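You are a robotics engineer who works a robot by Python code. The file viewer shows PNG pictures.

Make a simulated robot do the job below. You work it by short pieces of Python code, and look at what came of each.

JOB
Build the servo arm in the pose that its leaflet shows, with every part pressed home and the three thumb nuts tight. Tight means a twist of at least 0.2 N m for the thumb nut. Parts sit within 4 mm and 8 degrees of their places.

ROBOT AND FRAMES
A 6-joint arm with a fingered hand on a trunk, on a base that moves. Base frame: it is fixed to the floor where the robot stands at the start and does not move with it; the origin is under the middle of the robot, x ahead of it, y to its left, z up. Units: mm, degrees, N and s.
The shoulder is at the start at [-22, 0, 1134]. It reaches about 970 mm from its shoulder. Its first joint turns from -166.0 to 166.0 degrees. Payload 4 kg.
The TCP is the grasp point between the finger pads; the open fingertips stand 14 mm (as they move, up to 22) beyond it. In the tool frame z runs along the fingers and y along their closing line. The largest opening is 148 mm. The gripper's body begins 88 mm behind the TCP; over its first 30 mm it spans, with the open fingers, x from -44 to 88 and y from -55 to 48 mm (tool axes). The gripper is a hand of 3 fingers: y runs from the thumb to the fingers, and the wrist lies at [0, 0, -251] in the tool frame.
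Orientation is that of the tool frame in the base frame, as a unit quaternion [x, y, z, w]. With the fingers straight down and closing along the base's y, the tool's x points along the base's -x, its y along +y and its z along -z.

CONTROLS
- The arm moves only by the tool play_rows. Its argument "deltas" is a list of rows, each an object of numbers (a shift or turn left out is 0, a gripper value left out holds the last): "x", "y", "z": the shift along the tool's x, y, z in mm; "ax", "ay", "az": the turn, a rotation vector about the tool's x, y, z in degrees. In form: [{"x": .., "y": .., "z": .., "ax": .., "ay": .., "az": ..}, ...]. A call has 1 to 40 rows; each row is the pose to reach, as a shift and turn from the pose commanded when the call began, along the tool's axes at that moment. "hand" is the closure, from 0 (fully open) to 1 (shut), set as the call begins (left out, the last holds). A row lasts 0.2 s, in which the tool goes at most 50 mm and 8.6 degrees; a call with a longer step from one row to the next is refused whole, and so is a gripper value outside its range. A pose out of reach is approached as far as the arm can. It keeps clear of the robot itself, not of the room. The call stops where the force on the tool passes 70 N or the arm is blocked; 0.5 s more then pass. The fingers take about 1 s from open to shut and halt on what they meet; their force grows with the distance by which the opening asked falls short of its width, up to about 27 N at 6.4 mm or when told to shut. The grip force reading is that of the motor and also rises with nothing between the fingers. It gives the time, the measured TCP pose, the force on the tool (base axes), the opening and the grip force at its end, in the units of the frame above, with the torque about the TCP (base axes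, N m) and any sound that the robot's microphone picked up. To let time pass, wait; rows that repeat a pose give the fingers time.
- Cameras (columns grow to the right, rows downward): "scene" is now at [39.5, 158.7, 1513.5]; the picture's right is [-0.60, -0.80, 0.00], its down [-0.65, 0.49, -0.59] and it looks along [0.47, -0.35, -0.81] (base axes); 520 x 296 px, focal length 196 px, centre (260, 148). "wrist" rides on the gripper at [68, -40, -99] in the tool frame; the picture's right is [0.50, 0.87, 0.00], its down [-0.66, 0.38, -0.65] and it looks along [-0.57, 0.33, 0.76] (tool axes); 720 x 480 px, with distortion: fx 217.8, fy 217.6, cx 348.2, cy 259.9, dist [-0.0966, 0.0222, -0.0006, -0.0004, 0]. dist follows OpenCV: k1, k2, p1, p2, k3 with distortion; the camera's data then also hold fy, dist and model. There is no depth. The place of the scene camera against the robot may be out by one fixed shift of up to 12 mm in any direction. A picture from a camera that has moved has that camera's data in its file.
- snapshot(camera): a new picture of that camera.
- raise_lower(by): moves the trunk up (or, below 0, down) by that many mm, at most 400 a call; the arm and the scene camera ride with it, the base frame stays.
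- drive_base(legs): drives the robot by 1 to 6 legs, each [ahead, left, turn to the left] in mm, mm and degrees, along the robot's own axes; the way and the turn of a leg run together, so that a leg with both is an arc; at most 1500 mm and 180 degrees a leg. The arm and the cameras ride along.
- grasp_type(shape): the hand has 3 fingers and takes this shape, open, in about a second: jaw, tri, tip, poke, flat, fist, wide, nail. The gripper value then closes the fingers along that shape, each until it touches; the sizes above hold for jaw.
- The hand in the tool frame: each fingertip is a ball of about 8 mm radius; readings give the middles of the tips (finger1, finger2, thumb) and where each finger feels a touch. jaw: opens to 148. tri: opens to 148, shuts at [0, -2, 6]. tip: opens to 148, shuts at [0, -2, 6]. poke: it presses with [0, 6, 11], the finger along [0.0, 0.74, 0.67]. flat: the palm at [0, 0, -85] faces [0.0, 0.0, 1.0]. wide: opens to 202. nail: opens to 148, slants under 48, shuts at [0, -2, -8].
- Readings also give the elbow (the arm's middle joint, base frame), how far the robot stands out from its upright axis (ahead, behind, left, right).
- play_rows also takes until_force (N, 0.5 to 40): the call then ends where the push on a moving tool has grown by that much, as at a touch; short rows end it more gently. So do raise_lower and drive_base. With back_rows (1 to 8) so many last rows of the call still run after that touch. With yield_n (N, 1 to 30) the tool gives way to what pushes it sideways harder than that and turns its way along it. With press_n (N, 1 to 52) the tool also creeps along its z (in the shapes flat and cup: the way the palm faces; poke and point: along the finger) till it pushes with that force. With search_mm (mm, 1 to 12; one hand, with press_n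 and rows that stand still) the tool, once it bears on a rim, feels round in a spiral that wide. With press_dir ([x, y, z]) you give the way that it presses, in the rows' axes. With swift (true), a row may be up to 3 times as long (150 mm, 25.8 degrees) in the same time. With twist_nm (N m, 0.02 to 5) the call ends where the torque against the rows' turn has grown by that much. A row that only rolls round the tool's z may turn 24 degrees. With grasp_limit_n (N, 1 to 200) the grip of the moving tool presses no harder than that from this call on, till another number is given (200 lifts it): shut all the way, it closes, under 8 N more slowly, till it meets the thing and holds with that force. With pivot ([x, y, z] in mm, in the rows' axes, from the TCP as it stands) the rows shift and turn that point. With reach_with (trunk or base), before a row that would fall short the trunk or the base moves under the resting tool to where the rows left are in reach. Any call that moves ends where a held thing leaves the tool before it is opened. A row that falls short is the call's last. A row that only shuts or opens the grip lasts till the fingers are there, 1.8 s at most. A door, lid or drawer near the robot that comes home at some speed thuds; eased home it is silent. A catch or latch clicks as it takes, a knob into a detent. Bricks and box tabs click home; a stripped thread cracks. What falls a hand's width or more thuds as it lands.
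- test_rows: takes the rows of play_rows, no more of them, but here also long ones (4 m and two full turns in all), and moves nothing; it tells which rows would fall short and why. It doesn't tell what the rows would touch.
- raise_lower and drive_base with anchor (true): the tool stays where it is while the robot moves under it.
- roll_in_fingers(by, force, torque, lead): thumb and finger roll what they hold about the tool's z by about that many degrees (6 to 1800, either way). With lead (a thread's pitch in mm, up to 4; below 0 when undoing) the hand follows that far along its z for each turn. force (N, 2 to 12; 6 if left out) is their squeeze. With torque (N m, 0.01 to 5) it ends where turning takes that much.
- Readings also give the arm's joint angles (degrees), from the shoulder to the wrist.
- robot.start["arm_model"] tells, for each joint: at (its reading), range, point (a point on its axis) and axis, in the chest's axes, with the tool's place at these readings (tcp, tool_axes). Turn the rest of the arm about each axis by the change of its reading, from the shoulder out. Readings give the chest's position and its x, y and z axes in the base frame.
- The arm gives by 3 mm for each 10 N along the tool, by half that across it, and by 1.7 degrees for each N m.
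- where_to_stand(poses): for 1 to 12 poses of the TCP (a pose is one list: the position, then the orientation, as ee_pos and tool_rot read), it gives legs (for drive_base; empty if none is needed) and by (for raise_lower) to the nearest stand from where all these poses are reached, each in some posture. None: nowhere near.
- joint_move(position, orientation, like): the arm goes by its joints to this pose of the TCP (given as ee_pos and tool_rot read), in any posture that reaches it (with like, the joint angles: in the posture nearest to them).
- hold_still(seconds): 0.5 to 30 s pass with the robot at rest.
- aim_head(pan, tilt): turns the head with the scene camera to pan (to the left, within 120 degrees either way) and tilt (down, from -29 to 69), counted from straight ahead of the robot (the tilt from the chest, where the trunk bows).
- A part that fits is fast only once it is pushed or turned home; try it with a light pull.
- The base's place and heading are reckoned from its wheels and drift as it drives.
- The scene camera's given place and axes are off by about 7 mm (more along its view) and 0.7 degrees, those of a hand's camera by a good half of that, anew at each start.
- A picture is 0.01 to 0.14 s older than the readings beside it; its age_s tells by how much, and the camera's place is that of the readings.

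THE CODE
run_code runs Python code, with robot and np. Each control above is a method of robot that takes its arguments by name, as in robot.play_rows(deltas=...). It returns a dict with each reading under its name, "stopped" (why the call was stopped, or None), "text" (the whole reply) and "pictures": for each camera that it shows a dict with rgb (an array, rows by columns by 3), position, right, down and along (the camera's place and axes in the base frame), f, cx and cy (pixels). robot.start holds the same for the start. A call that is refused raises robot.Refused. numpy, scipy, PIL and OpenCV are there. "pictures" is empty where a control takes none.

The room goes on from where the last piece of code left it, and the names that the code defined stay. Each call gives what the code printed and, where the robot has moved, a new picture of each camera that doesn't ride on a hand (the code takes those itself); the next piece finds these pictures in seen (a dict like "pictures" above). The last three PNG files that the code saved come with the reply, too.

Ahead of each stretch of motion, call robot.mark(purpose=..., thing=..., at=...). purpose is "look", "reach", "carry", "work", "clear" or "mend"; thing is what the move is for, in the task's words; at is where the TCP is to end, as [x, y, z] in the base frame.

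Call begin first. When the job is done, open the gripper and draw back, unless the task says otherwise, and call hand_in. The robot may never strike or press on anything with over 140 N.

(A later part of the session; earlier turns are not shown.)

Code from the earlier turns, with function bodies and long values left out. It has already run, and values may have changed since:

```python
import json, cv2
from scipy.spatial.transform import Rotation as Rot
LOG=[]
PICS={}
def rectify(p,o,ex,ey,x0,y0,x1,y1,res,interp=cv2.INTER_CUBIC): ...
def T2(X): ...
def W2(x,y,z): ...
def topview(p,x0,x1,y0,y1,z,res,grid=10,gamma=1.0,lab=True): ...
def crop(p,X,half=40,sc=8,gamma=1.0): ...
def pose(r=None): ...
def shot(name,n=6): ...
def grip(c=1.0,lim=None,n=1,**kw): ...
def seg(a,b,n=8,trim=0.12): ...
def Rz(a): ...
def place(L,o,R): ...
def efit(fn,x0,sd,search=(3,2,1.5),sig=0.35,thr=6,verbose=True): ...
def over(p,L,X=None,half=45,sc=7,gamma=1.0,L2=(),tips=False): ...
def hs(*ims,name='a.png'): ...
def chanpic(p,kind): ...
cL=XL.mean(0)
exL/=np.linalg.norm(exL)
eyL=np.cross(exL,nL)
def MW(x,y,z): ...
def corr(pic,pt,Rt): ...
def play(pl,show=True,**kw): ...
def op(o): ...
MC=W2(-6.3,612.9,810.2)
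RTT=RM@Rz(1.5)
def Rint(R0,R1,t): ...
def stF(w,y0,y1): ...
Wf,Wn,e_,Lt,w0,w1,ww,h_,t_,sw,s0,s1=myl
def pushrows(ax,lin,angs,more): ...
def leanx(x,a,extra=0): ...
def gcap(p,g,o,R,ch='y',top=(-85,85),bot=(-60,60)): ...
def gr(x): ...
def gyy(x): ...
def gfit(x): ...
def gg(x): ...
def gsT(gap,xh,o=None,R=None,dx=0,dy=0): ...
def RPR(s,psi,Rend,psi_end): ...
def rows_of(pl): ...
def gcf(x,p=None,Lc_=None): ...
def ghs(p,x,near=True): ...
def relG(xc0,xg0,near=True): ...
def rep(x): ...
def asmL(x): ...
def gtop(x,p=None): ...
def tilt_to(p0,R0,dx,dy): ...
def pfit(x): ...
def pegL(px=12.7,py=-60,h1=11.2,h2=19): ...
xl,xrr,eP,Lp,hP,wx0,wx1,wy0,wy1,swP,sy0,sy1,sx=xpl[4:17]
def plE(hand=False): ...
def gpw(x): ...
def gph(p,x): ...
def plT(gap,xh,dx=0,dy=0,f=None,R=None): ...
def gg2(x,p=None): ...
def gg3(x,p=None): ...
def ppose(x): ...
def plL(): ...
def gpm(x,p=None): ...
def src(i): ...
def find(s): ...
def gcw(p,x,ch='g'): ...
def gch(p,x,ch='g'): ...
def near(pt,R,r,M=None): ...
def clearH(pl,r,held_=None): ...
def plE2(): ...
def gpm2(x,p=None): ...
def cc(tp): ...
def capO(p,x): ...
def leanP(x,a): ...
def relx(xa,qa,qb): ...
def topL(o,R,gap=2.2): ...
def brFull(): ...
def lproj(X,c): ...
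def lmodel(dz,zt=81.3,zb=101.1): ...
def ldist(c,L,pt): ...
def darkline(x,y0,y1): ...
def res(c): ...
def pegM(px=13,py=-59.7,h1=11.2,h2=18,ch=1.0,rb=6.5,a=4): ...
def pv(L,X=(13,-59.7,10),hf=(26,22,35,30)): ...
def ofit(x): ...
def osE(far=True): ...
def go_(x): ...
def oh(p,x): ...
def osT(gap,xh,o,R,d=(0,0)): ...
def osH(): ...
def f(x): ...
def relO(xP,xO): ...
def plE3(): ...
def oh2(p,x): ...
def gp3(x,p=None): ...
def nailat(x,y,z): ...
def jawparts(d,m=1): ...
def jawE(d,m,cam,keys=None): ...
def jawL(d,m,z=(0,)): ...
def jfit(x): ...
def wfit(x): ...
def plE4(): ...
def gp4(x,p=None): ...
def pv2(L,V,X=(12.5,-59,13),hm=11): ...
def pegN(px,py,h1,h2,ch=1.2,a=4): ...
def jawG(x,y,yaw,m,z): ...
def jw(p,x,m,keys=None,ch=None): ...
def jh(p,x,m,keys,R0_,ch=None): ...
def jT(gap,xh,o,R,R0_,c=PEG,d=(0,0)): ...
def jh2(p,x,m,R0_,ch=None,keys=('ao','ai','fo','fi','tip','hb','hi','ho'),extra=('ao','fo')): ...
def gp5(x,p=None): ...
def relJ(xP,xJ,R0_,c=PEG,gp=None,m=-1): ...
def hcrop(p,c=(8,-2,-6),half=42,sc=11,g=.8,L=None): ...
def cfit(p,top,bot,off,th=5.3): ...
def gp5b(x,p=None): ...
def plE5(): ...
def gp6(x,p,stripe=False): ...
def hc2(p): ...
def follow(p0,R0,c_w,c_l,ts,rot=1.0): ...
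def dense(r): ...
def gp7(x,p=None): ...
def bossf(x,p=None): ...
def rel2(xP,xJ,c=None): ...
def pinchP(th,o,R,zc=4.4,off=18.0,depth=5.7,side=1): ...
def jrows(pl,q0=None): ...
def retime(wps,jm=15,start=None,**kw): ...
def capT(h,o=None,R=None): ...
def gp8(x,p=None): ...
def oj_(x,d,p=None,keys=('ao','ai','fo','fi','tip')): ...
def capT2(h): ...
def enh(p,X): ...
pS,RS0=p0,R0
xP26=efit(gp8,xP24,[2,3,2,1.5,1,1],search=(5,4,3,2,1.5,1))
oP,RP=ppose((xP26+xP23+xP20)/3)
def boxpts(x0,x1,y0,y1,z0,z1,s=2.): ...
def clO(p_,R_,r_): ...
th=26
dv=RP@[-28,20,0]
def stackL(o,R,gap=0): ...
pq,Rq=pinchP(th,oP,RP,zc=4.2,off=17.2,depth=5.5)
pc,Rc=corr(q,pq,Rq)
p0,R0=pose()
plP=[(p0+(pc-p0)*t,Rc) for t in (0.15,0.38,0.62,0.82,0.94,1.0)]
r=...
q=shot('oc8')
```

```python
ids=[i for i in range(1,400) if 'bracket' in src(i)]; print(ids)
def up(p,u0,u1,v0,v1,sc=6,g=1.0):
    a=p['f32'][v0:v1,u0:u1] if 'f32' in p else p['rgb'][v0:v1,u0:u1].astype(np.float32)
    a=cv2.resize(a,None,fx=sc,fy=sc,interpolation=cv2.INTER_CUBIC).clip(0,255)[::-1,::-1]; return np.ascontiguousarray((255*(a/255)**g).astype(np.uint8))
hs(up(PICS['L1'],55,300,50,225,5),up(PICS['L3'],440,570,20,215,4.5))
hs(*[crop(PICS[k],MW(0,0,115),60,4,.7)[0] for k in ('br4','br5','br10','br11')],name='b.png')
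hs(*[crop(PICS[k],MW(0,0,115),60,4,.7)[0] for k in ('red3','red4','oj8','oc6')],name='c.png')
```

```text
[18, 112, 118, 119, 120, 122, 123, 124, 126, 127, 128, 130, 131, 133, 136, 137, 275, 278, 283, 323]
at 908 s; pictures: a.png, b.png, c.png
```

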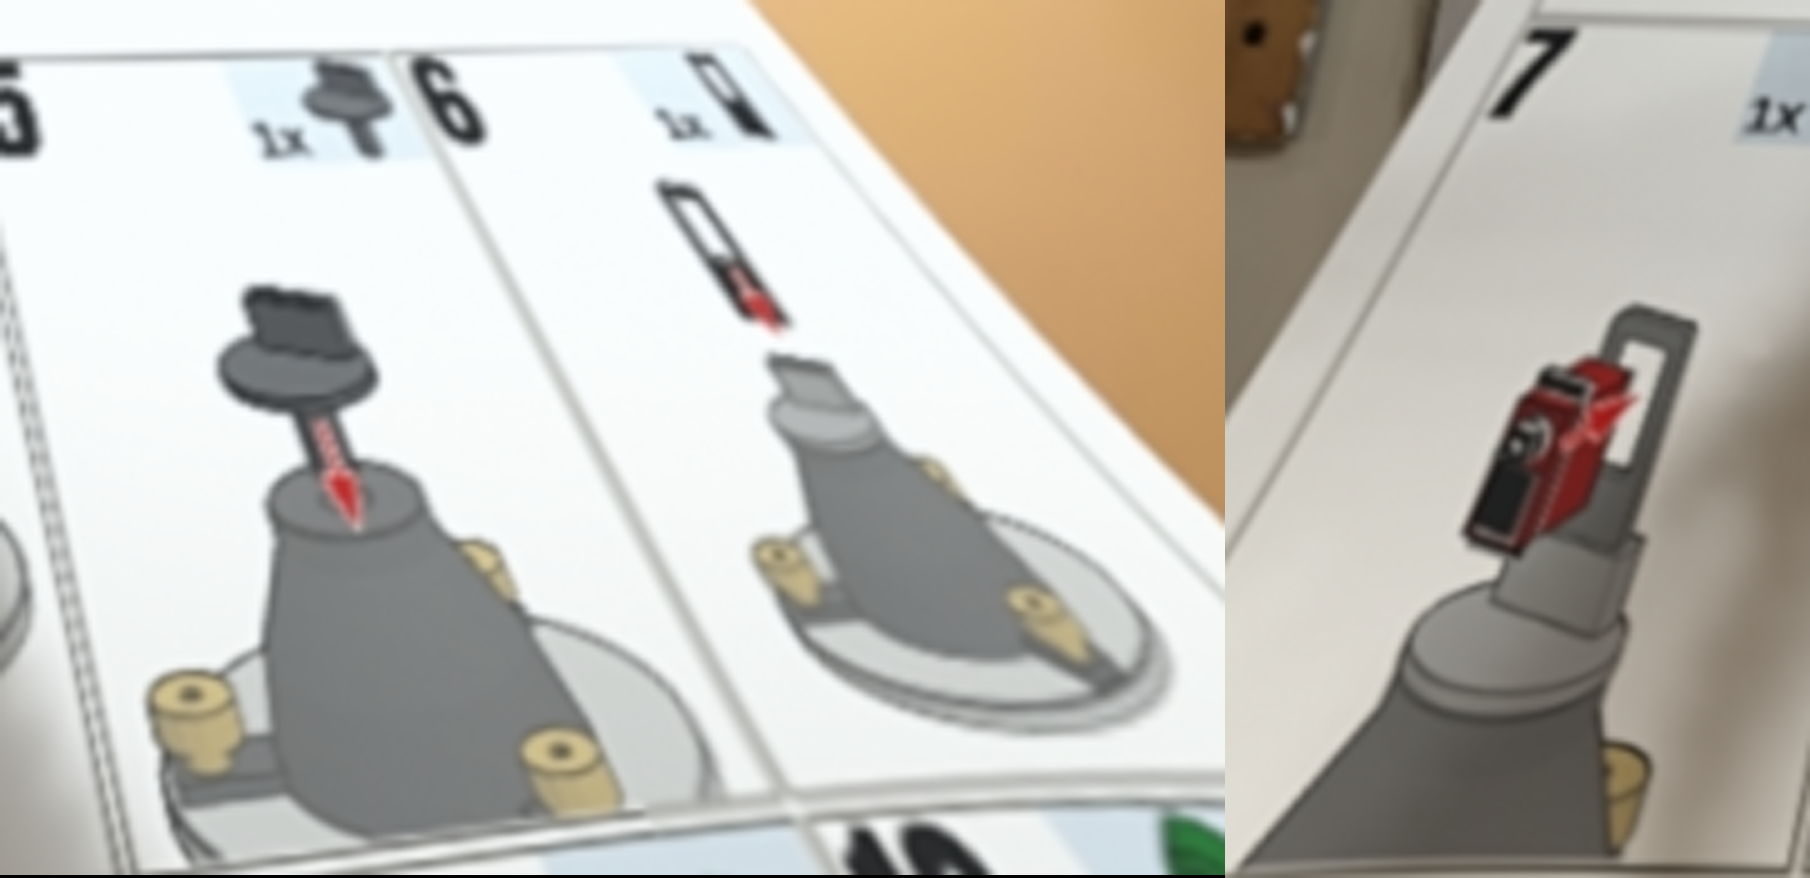

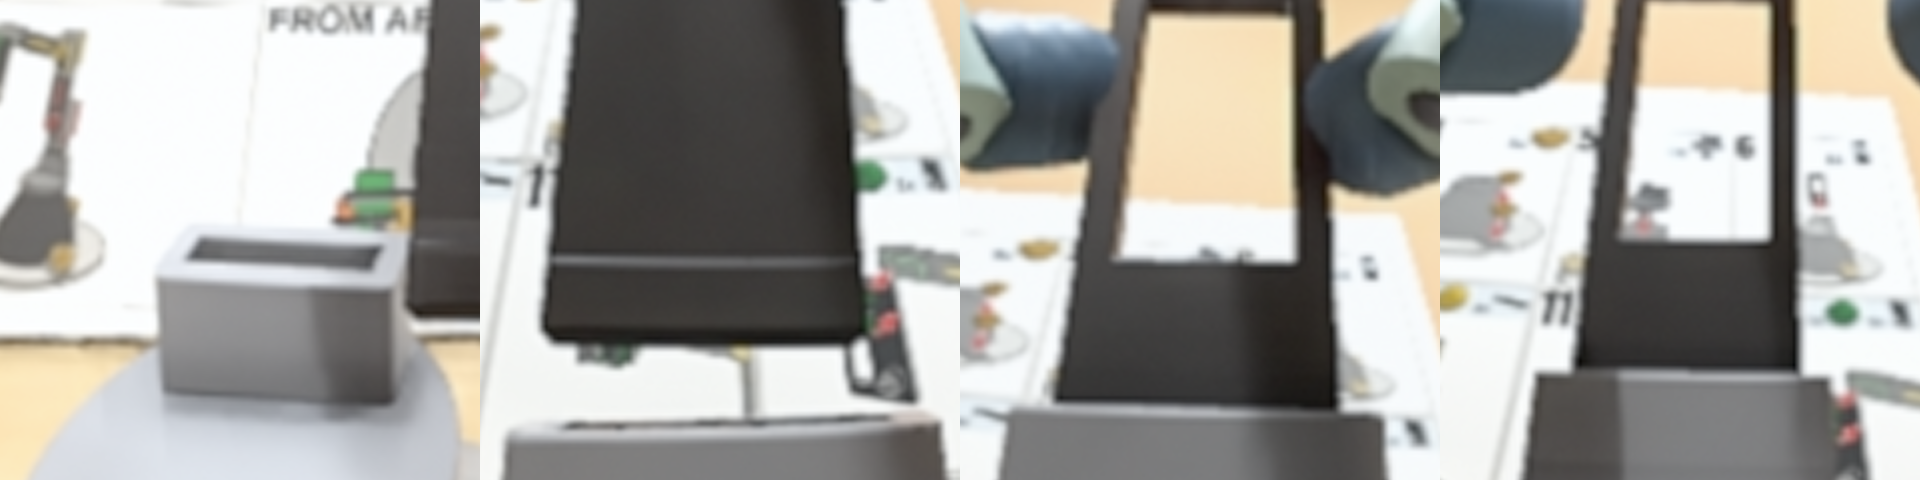

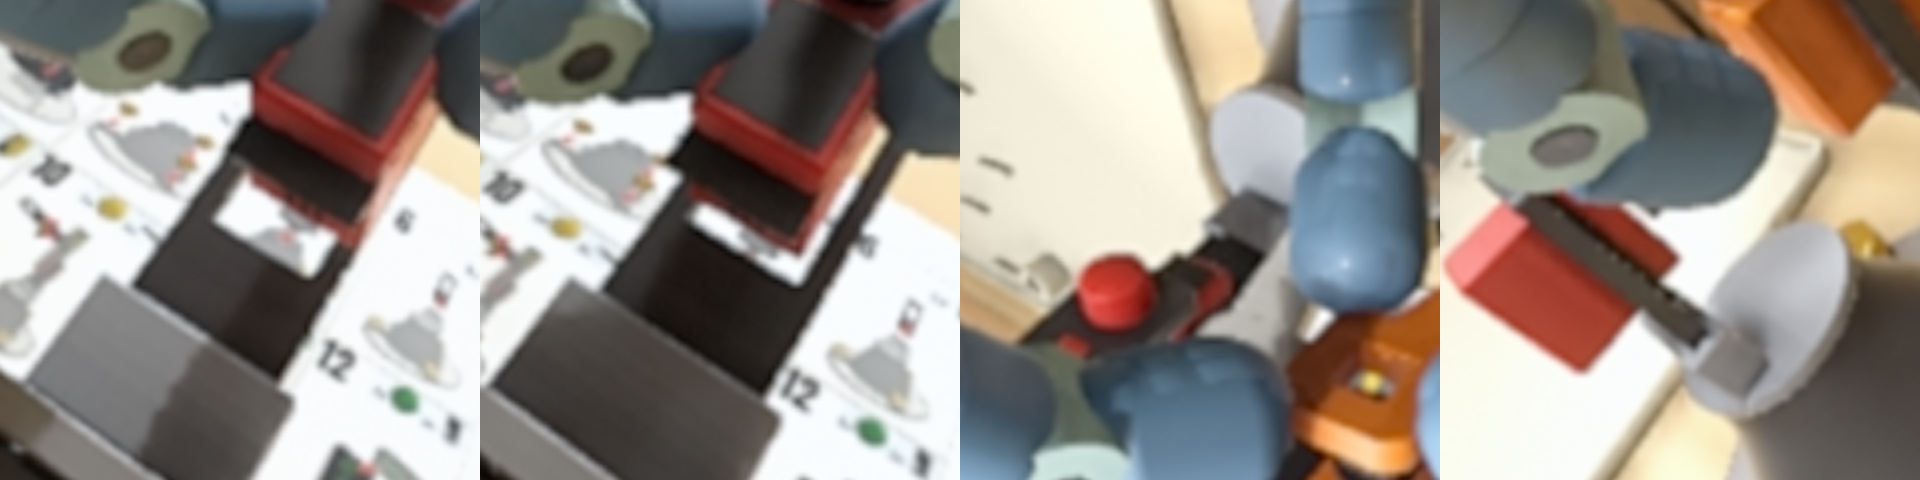

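```python
for L in LOG:
    if 452<L['time_s']<466 or 428<L['time_s']<438: 
        R_=Rot.from_quat(L['tool_rot']).as_matrix()
        print(L['time_s'],(RTT.T@(np.array(L['ee_pos'])-MC)).round(1),'F',(RTT.T@np.array(L['wrist_force'])).round(1),'T',(RTT.T@np.array(L['torque'])).round(2),'tz',(RTT.T@R_[:,2]).round(3),L['grip_force'],L.get('touch'),[l for l in L['text'].split('\n') if l.startswith(('stopped','press','mean','the'))])
```

```text
428.3 [361.9 282.3  39.2] F [ 0.3 -0.8 -0.3] T [-0.02 -0.   -0.01] tz [-0.  0. -1.] 0.0 None []
429.6 [362.  282.4  39.5] F [ 0.8 -0.6 -0.2] T [-0.01  0.03  0.01] tz [-0.  0. -1.] 13.4 [[25.7, 16.0, 5.9], [-26.7, 15.4, 6.0], [0.2, -28.2, 5.5]] ['mean force: [-0.49, 0.02, 0.1]']
433.8 [  0.7  -3.  128.1] F [ 0.3 -0.5  0. ] T [-0.    0.02  0.03] tz [-0. -0. -1.] 14.2 [[23.7, 14.9, 6.0], [-27.6, 14.0, 6.7], [-0.9, -29.2, 6.3]] []
437.6 [ 2.4 -1.8 88.1] F [-0.3 -2.6  5. ] T [-0.3  -0.32 -0.07] tz [-0.01  0.02 -1.  ] 14.1 [[22.3, 16.3, 12.1], [-24.8, 14.7, 8.9], [-1.7, -27.3, 9.9]] ["stopped in row 17: the force on the tool changed by as much as was asked; the commanded pose now lies on the row's line, as far along as the tool got"]
453.2 [ -0.   12.7 179. ] F [ 0.2  0.3 -0.8] T [ 0.01 -0.01 -0.01] tz [-0.01  1.   -0.05] 15.8 [[16.1, 6.4, 4.9], [-11.5, 5.9, 5.1], [1.8, -18.8, 4.8]] []
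456.5 [ -0.5  14.5 152. ] F [0.7 0.6 3.3] T [ 0.07  0.06 -0.02] tz [ 0.01  1.   -0.04] 11.8 [[17.5, 6.5, 5.1], [-13.7, 7.1, 4.5], [2.8, -18.5, 5.4]] []
457.9 [ -0.4  14.7 152.3] F [ 0.3 -0.   3.2] T [ 0.01  0.02 -0.01] tz [ 0.01  1.   -0.03] 15.9 [[17.0, 6.0, 5.4], [-12.3, 6.9, 4.8], [2.4, -19.1, 4.9]] ["stopped in row 4: the force on the tool changed by as much as was asked; the commanded pose now lies on the row's line, as far along as the tool got"]
459.6 [ -0.1  14.8 150.9] F [ 3.   1.  16.5] T [ 0.12 -0.22  0.04] tz [ 0.01  1.   -0.03] 24.8 [[15.0, 10.2, 4.1], [-13.1, 8.0, 4.8], [2.5, -17.1, 3.4]] ['mean force: [-0.11, -1.81, 14.57]']
461.1 [ -1.6  13.7 154.6] F [ 1.6 -0.9  0.1] T [-0.02 -0.07 -0.04] tz [ 0.01  1.   -0.04] 24.9 [[14.9, 9.4, 4.1], [-11.4, 6.4, 3.1], [2.0, -18.5, 4.9]] []
462.0 [  0.2  14.1 156.3] F [-1.  -0.   0.4] T [-0.04  0.07  0.03] tz [ 0.01  1.   -0.04] 18.0 [[15.8, 7.9, 5.8], [-10.7, 6.7, 2.5], [2.2, -19.0, 5.2]] []
464.4 [  2.1  15.  150.8] F [ 6.4  0.9 30.9] T [ 0.17 -0.39 -0.01] tz [ 0.02  1.   -0.02] 27.3 [[13.7, 12.1, 3.4], [-12.9, 8.5, 4.2], [1.9, -16.3, 4.7]] ['mean force: [-0.82, -4.09, 25.49]']
465.8 [  5.9 -14.8 156.9] F [-0.3  0.8 -0.6] T [-0.02 -0.    0.02] tz [ 0.01  1.   -0.04] 0.0 None []
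at 908 s; pictures: none, as the robot has not moved
```

```python
p0,R0=pose(); pF=W2(-135,470,1000); RF=RS0
wps=[(p0+dv*.85,R0),(p0+dv+W2(-4,-28,10),Rint(R0,RF,.25)),(W2(-160,505,1012),Rint(R0,RF,.68)),(pF,RF)]
kw=dict(blend=16,v=36,w=7.6)
plx=retime(wps,jm=15,**kw); plx=[(p0,R0),(p0+dv*.02,R0),(p0+dv*.12,R0)]+plx
J=jrows(plx); print(len(plx),J[:,2].min(),np.round(J[-1]))
cl=clearH(plx,50); print(cl); t=robot.test_rows(deltas=rows_of(plx))['text']; print(t)
for a,b in plx[3:10]: print(clO(a,b,50))
assert cl[3:].min()>=7 and t.startswith('every row')
robot.mark(purpose='clear',thing='orange cap',at=[float(v) for v in pF])
r=play(plx,hand=op(86))
q=shot('fin0')
hs(cv2.resize(np.ascontiguousarray(q['rgb'][::-1,::-1]),None,fx=2.6,fy=2.6,interpolation=cv2.INTER_CUBIC))
s=np.mean([robot.snapshot(camera='scene')['pictures']['scene']['rgb'].astype(np.float32) for i in range(5)],0)
hs(cv2.resize(s[140:275,20:220],None,fx=8,fy=8,interpolation=cv2.INTER_CUBIC).clip(0,255).astype(np.uint8),name='b.png')
```

```text
23 22.712058714496422 [-83.  55. 109. -94.  99. 130.]
[ 9  9 10 12 12 15 19 25 28 31 35 39 45 52 56 58 60 63 65 69 72 74 75]
every row is in reach
fingertips at the last pose, as now bent (base frame): [[500.0, 104.0, 997.0], [487.0, 55.0, 1032.0], [485.0, 55.0, 976.0]]
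{'gservo': 13, 'ylink': 22, 'plate': 26, 'gcap': 42, 'oservo': 13, 'ojaw': 22, 'wjaw': 28, 'ocap': 11}
{'gservo': 19, 'ylink': 20, 'plate': 25, 'gcap': 42, 'oservo': 14, 'ojaw': 27, 'wjaw': 37, 'ocap': 19}
{'gservo': 22, 'ylink': 21, 'plate': 23, 'gcap': 40, 'oservo': 16, 'ojaw': 32, 'wjaw': 40, 'ocap': 24}
{'gservo': 28, 'ylink': 23, 'plate': 22, 'gcap': 40, 'oservo': 21, 'ojaw': 37, 'wjaw': 44, 'ocap': 29}
{'gservo': 35, 'ylink': 28, 'plate': 24, 'gcap': 41, 'oservo': 28, 'ojaw': 42, 'wjaw': 47, 'ocap': 35}
{'gservo': 41, 'ylink': 34, 'plate': 26, 'gcap': 44, 'oservo': 36, 'ojaw': 47, 'wjaw': 51, 'ocap': 40}
{'gservo': 46, 'ylink': 39, 'plate': 29, 'gcap': 45, 'oservo': 41, 'ojaw': 51, 'wjaw': 54, 'ocap': 44}
t 913.0 bench [-134.75  469.99  999.26] off [ 0.25 -0.01 -0.74] [-0.13 -0.24 -0.09] F [-0.1  -0.01 -0.1 ] T [-0.01 -0.    0.02] open 86.0 gf 0.0
    fingertips: [[43.2, 26.6, 5.9], [-43.3, 26.0, 6.1], [1.0, -50.4, 6.0]]
    joint angles: [-82.5, 54.6, 0.0, 109.4, -93.8, 98.5, 129.5]
at 913 s; pictures: scene, a.png, b.png
```

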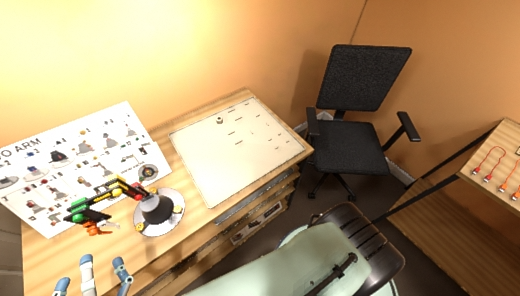

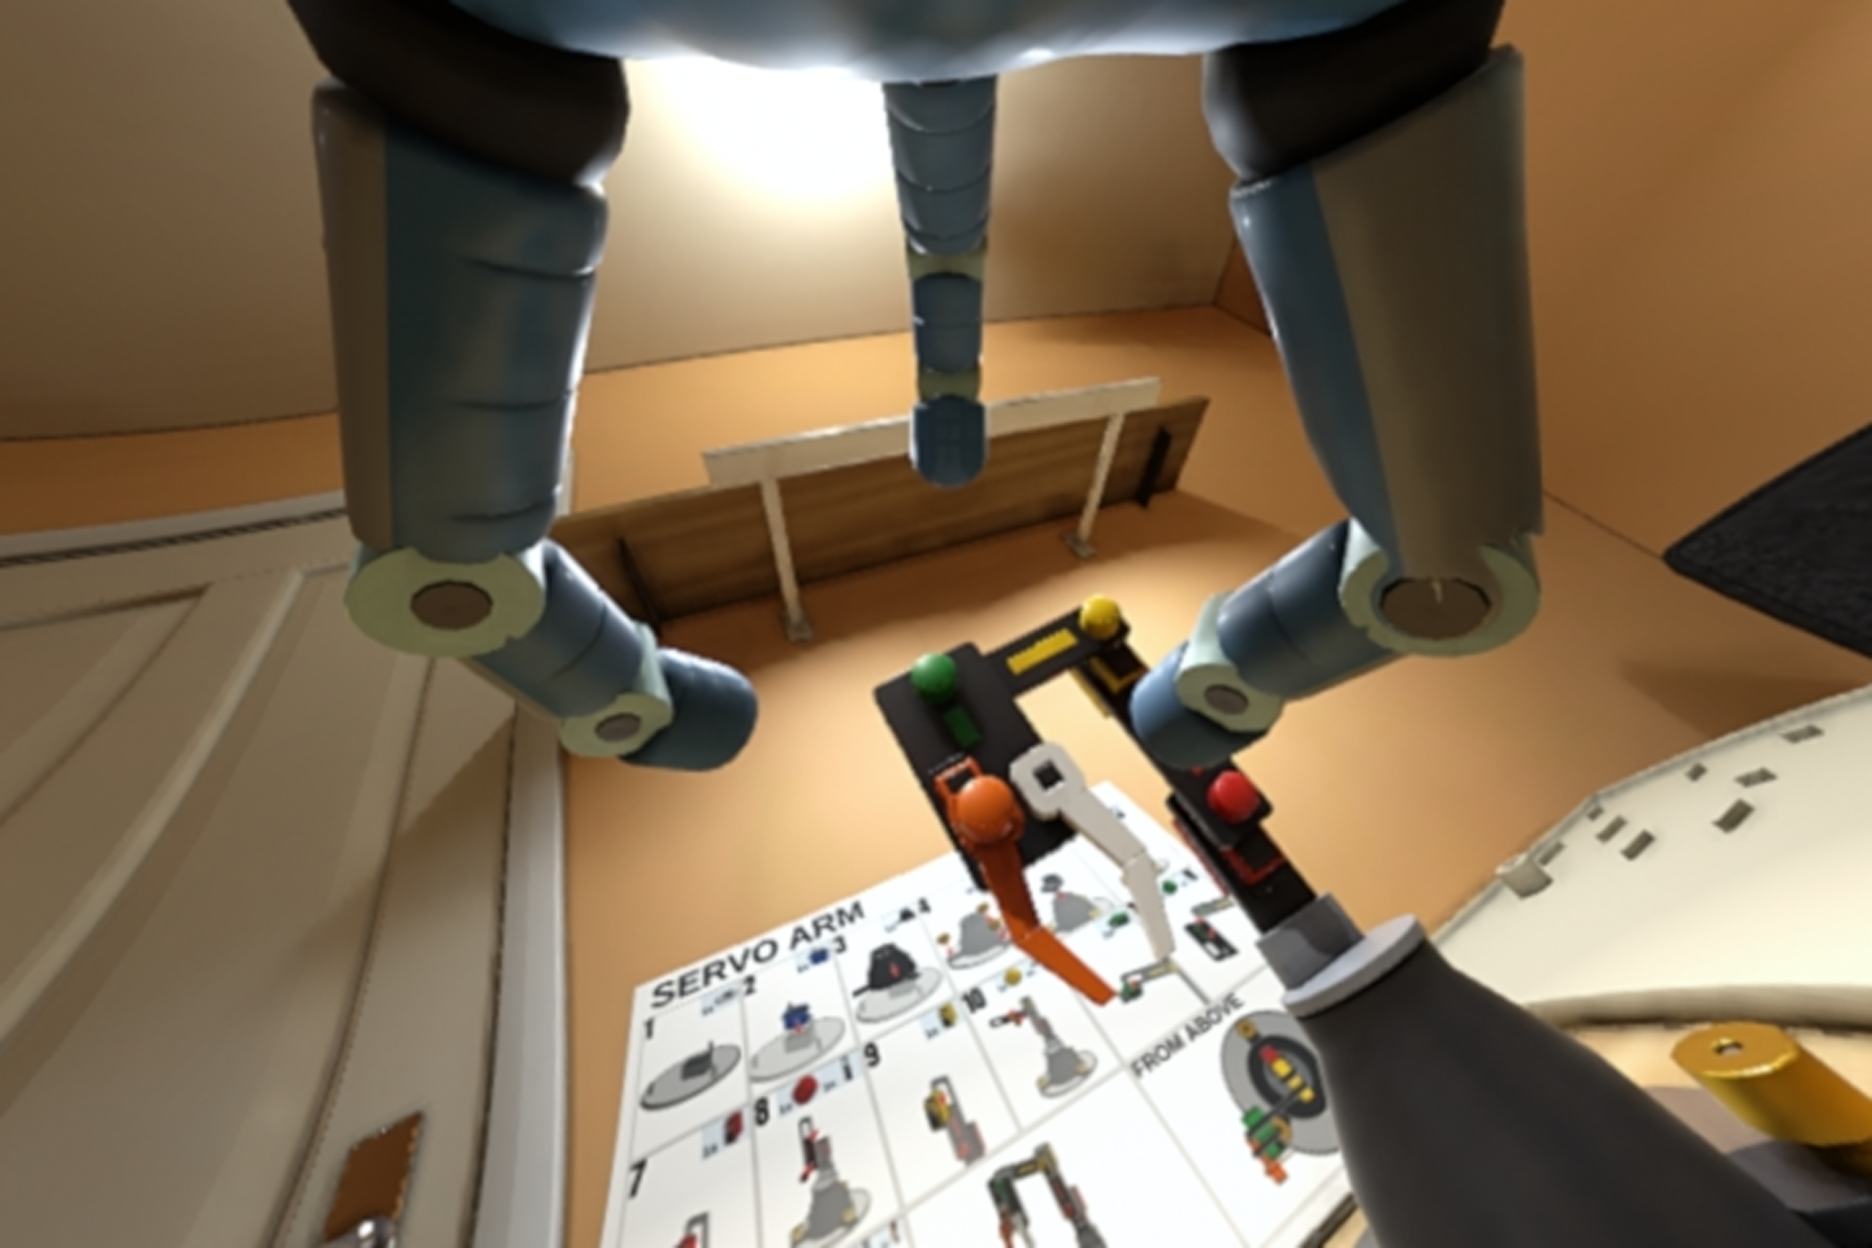

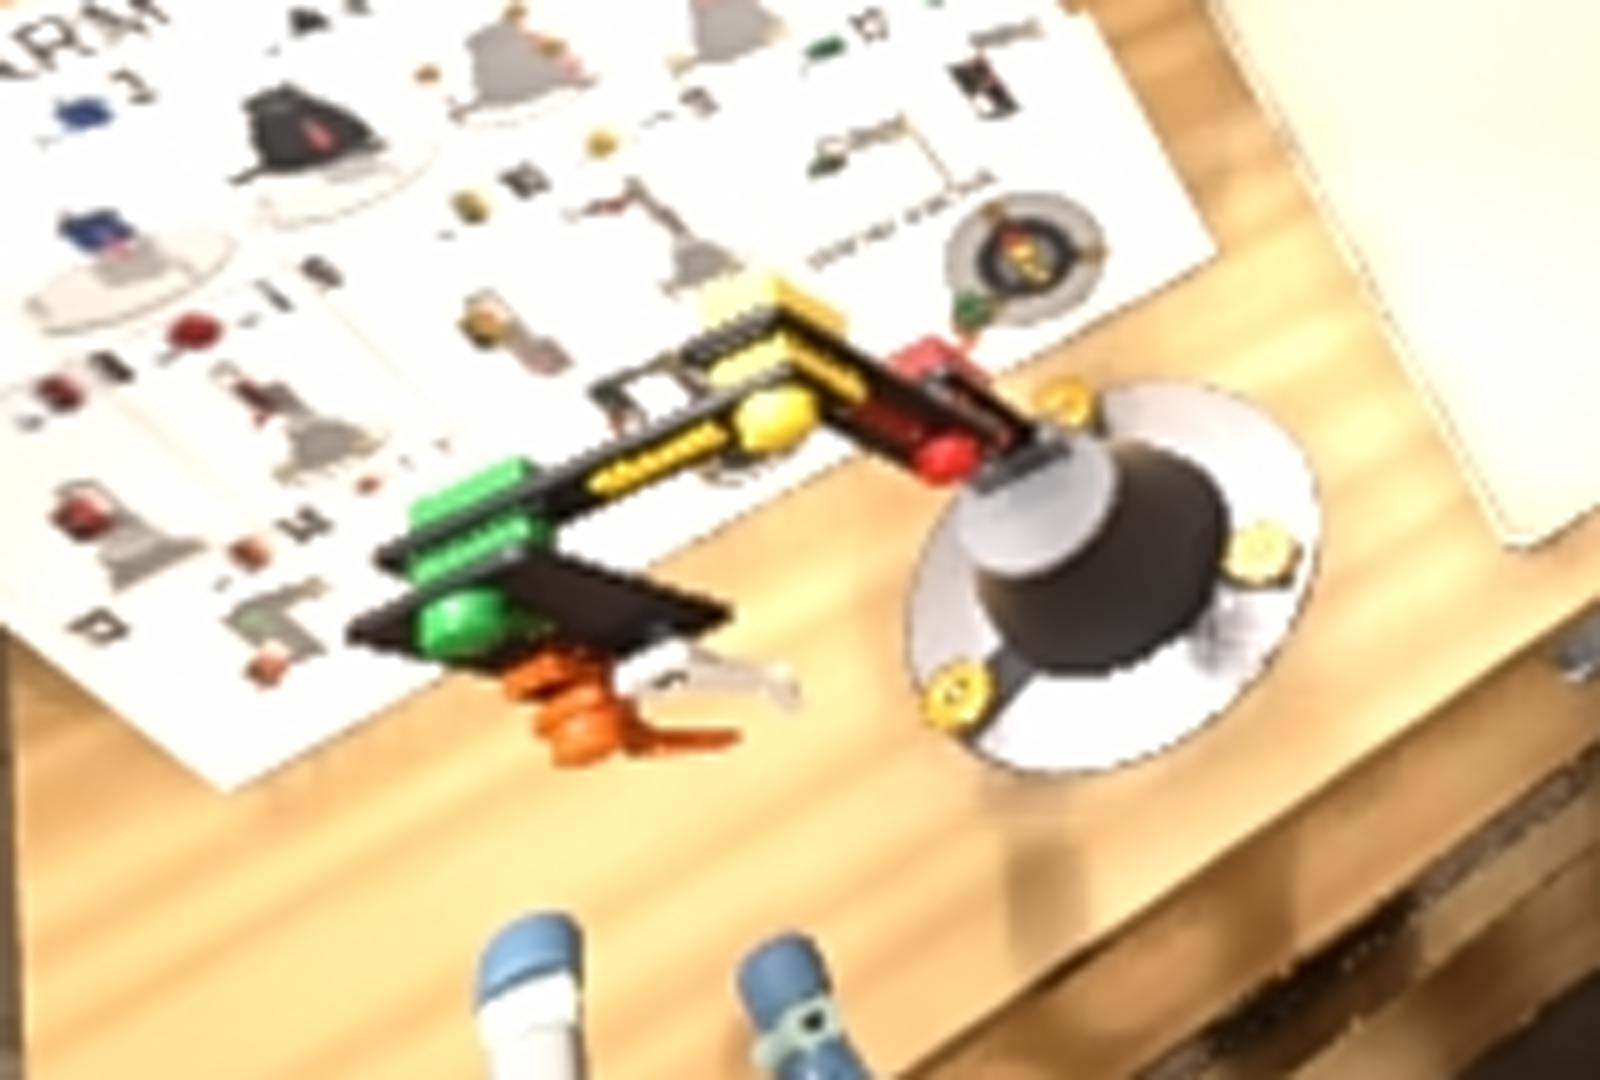

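```python
def gpF(x):
    o,R=ppose(x); oy=o+R@[88.25,0,-17.2]; Ry=R@Rz(90)
    E=[seg((xl,-73,-5.7),(xl,8,-5.7),20,0),seg((-20,eP,-.3),(-10,eP,-.3),4,0),seg((8,eP,-.3),(20,eP,-.3),4,0),seg((-2,-Lp,-5.7),(12,-Lp,-5.7),6,0),seg((xrr,-40,-.3),(xrr,-20,-.3),6,0)]
    return [(q,place(E,o,R)),(chanpic(q,'y'),place(stF(sw,s0,s1),oy,Ry))]
xF=efit(gpF,xP26,[2,3,2,1.5,1,1],search=(3,2,1.5,1)); o,R=ppose(xF); print(RTT.T@(o-MC),Rot.from_matrix(RTT.T@R).as_euler('xyz',degrees=True))
print(xP26)
a=rectify(PICS['L4'],cL,exL,eyL,-75,65,60,165,5); b=rectify(PICS['L5'],cL,exL,eyL,55,65,195,165,5)
hs(a,b,crop(q,o+R@[30,-60,0],90,3.2,.8)[0])
# the real model from above, in the leaflet's manner
hs(topview({**seen['scene'],'dist':[0]*5,'fx':seen['scene']['f'],'fy':seen['scene']['f']} if 0 else PICS['oc6'],-160,120,480,720,812,3,0),name='b.png') if 0 else None
print('nuts in turntable frame',[ (RTT.T@(np.array(L['ee_pos'])-MC)).round() for L in LOG if 'rolled' in L['text']][::4])
```

```text
fit [-1.66  0.73 -2.36 -0.97 -1.78 -0.01] +- [0.15 0.52 0.21 0.6  0.12 0.26] n 71 / 72 rms px 0.16
[-101.52  -39.58  235.33] [91.84 -5.28 -2.16]
[-2.78 -3.58 -2.7  -1.2  -1.35  1.72]
nuts in turntable frame [array([ 66., -39.,  28.])]
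at 913 s; pictures: a.png
```

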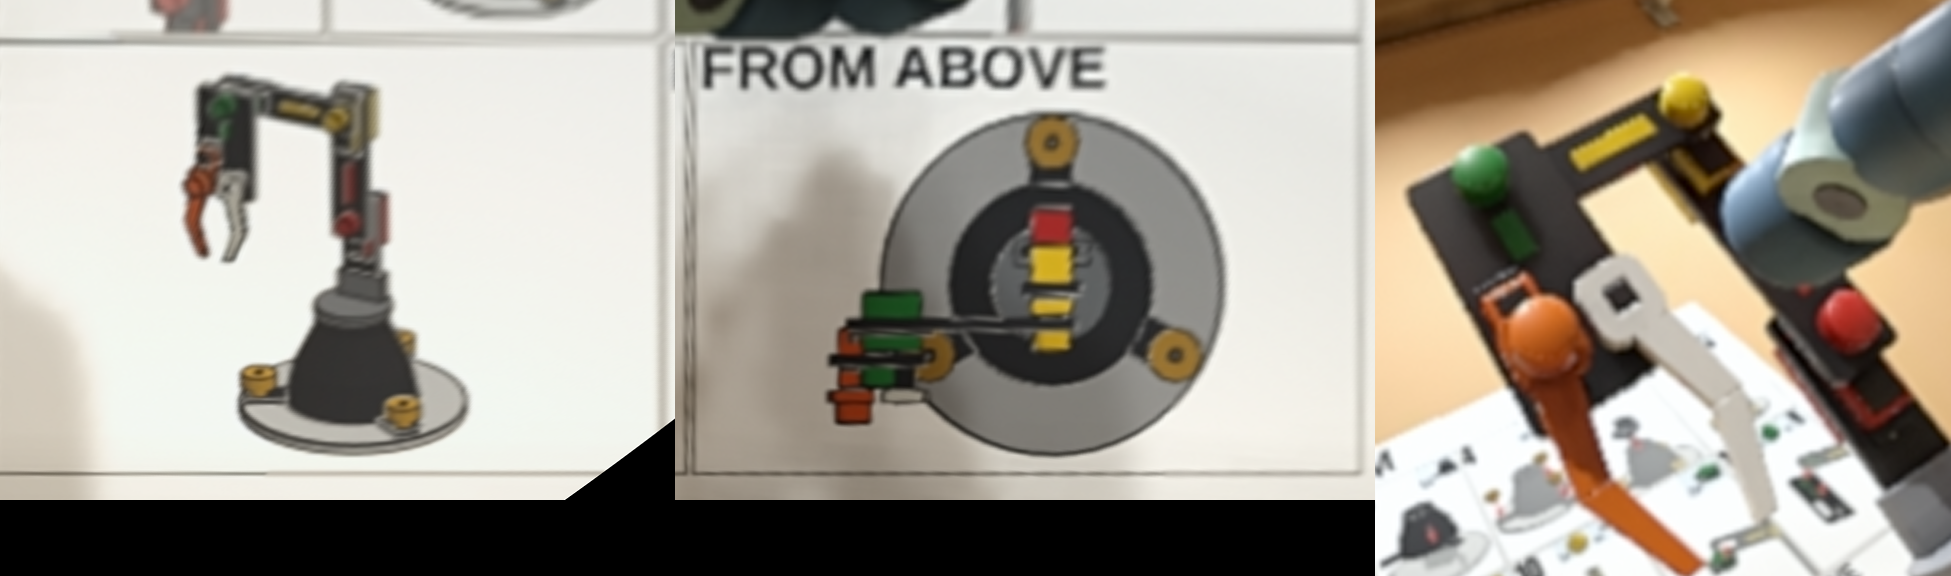

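Request:
hand_in()

```text
Handed in.
```

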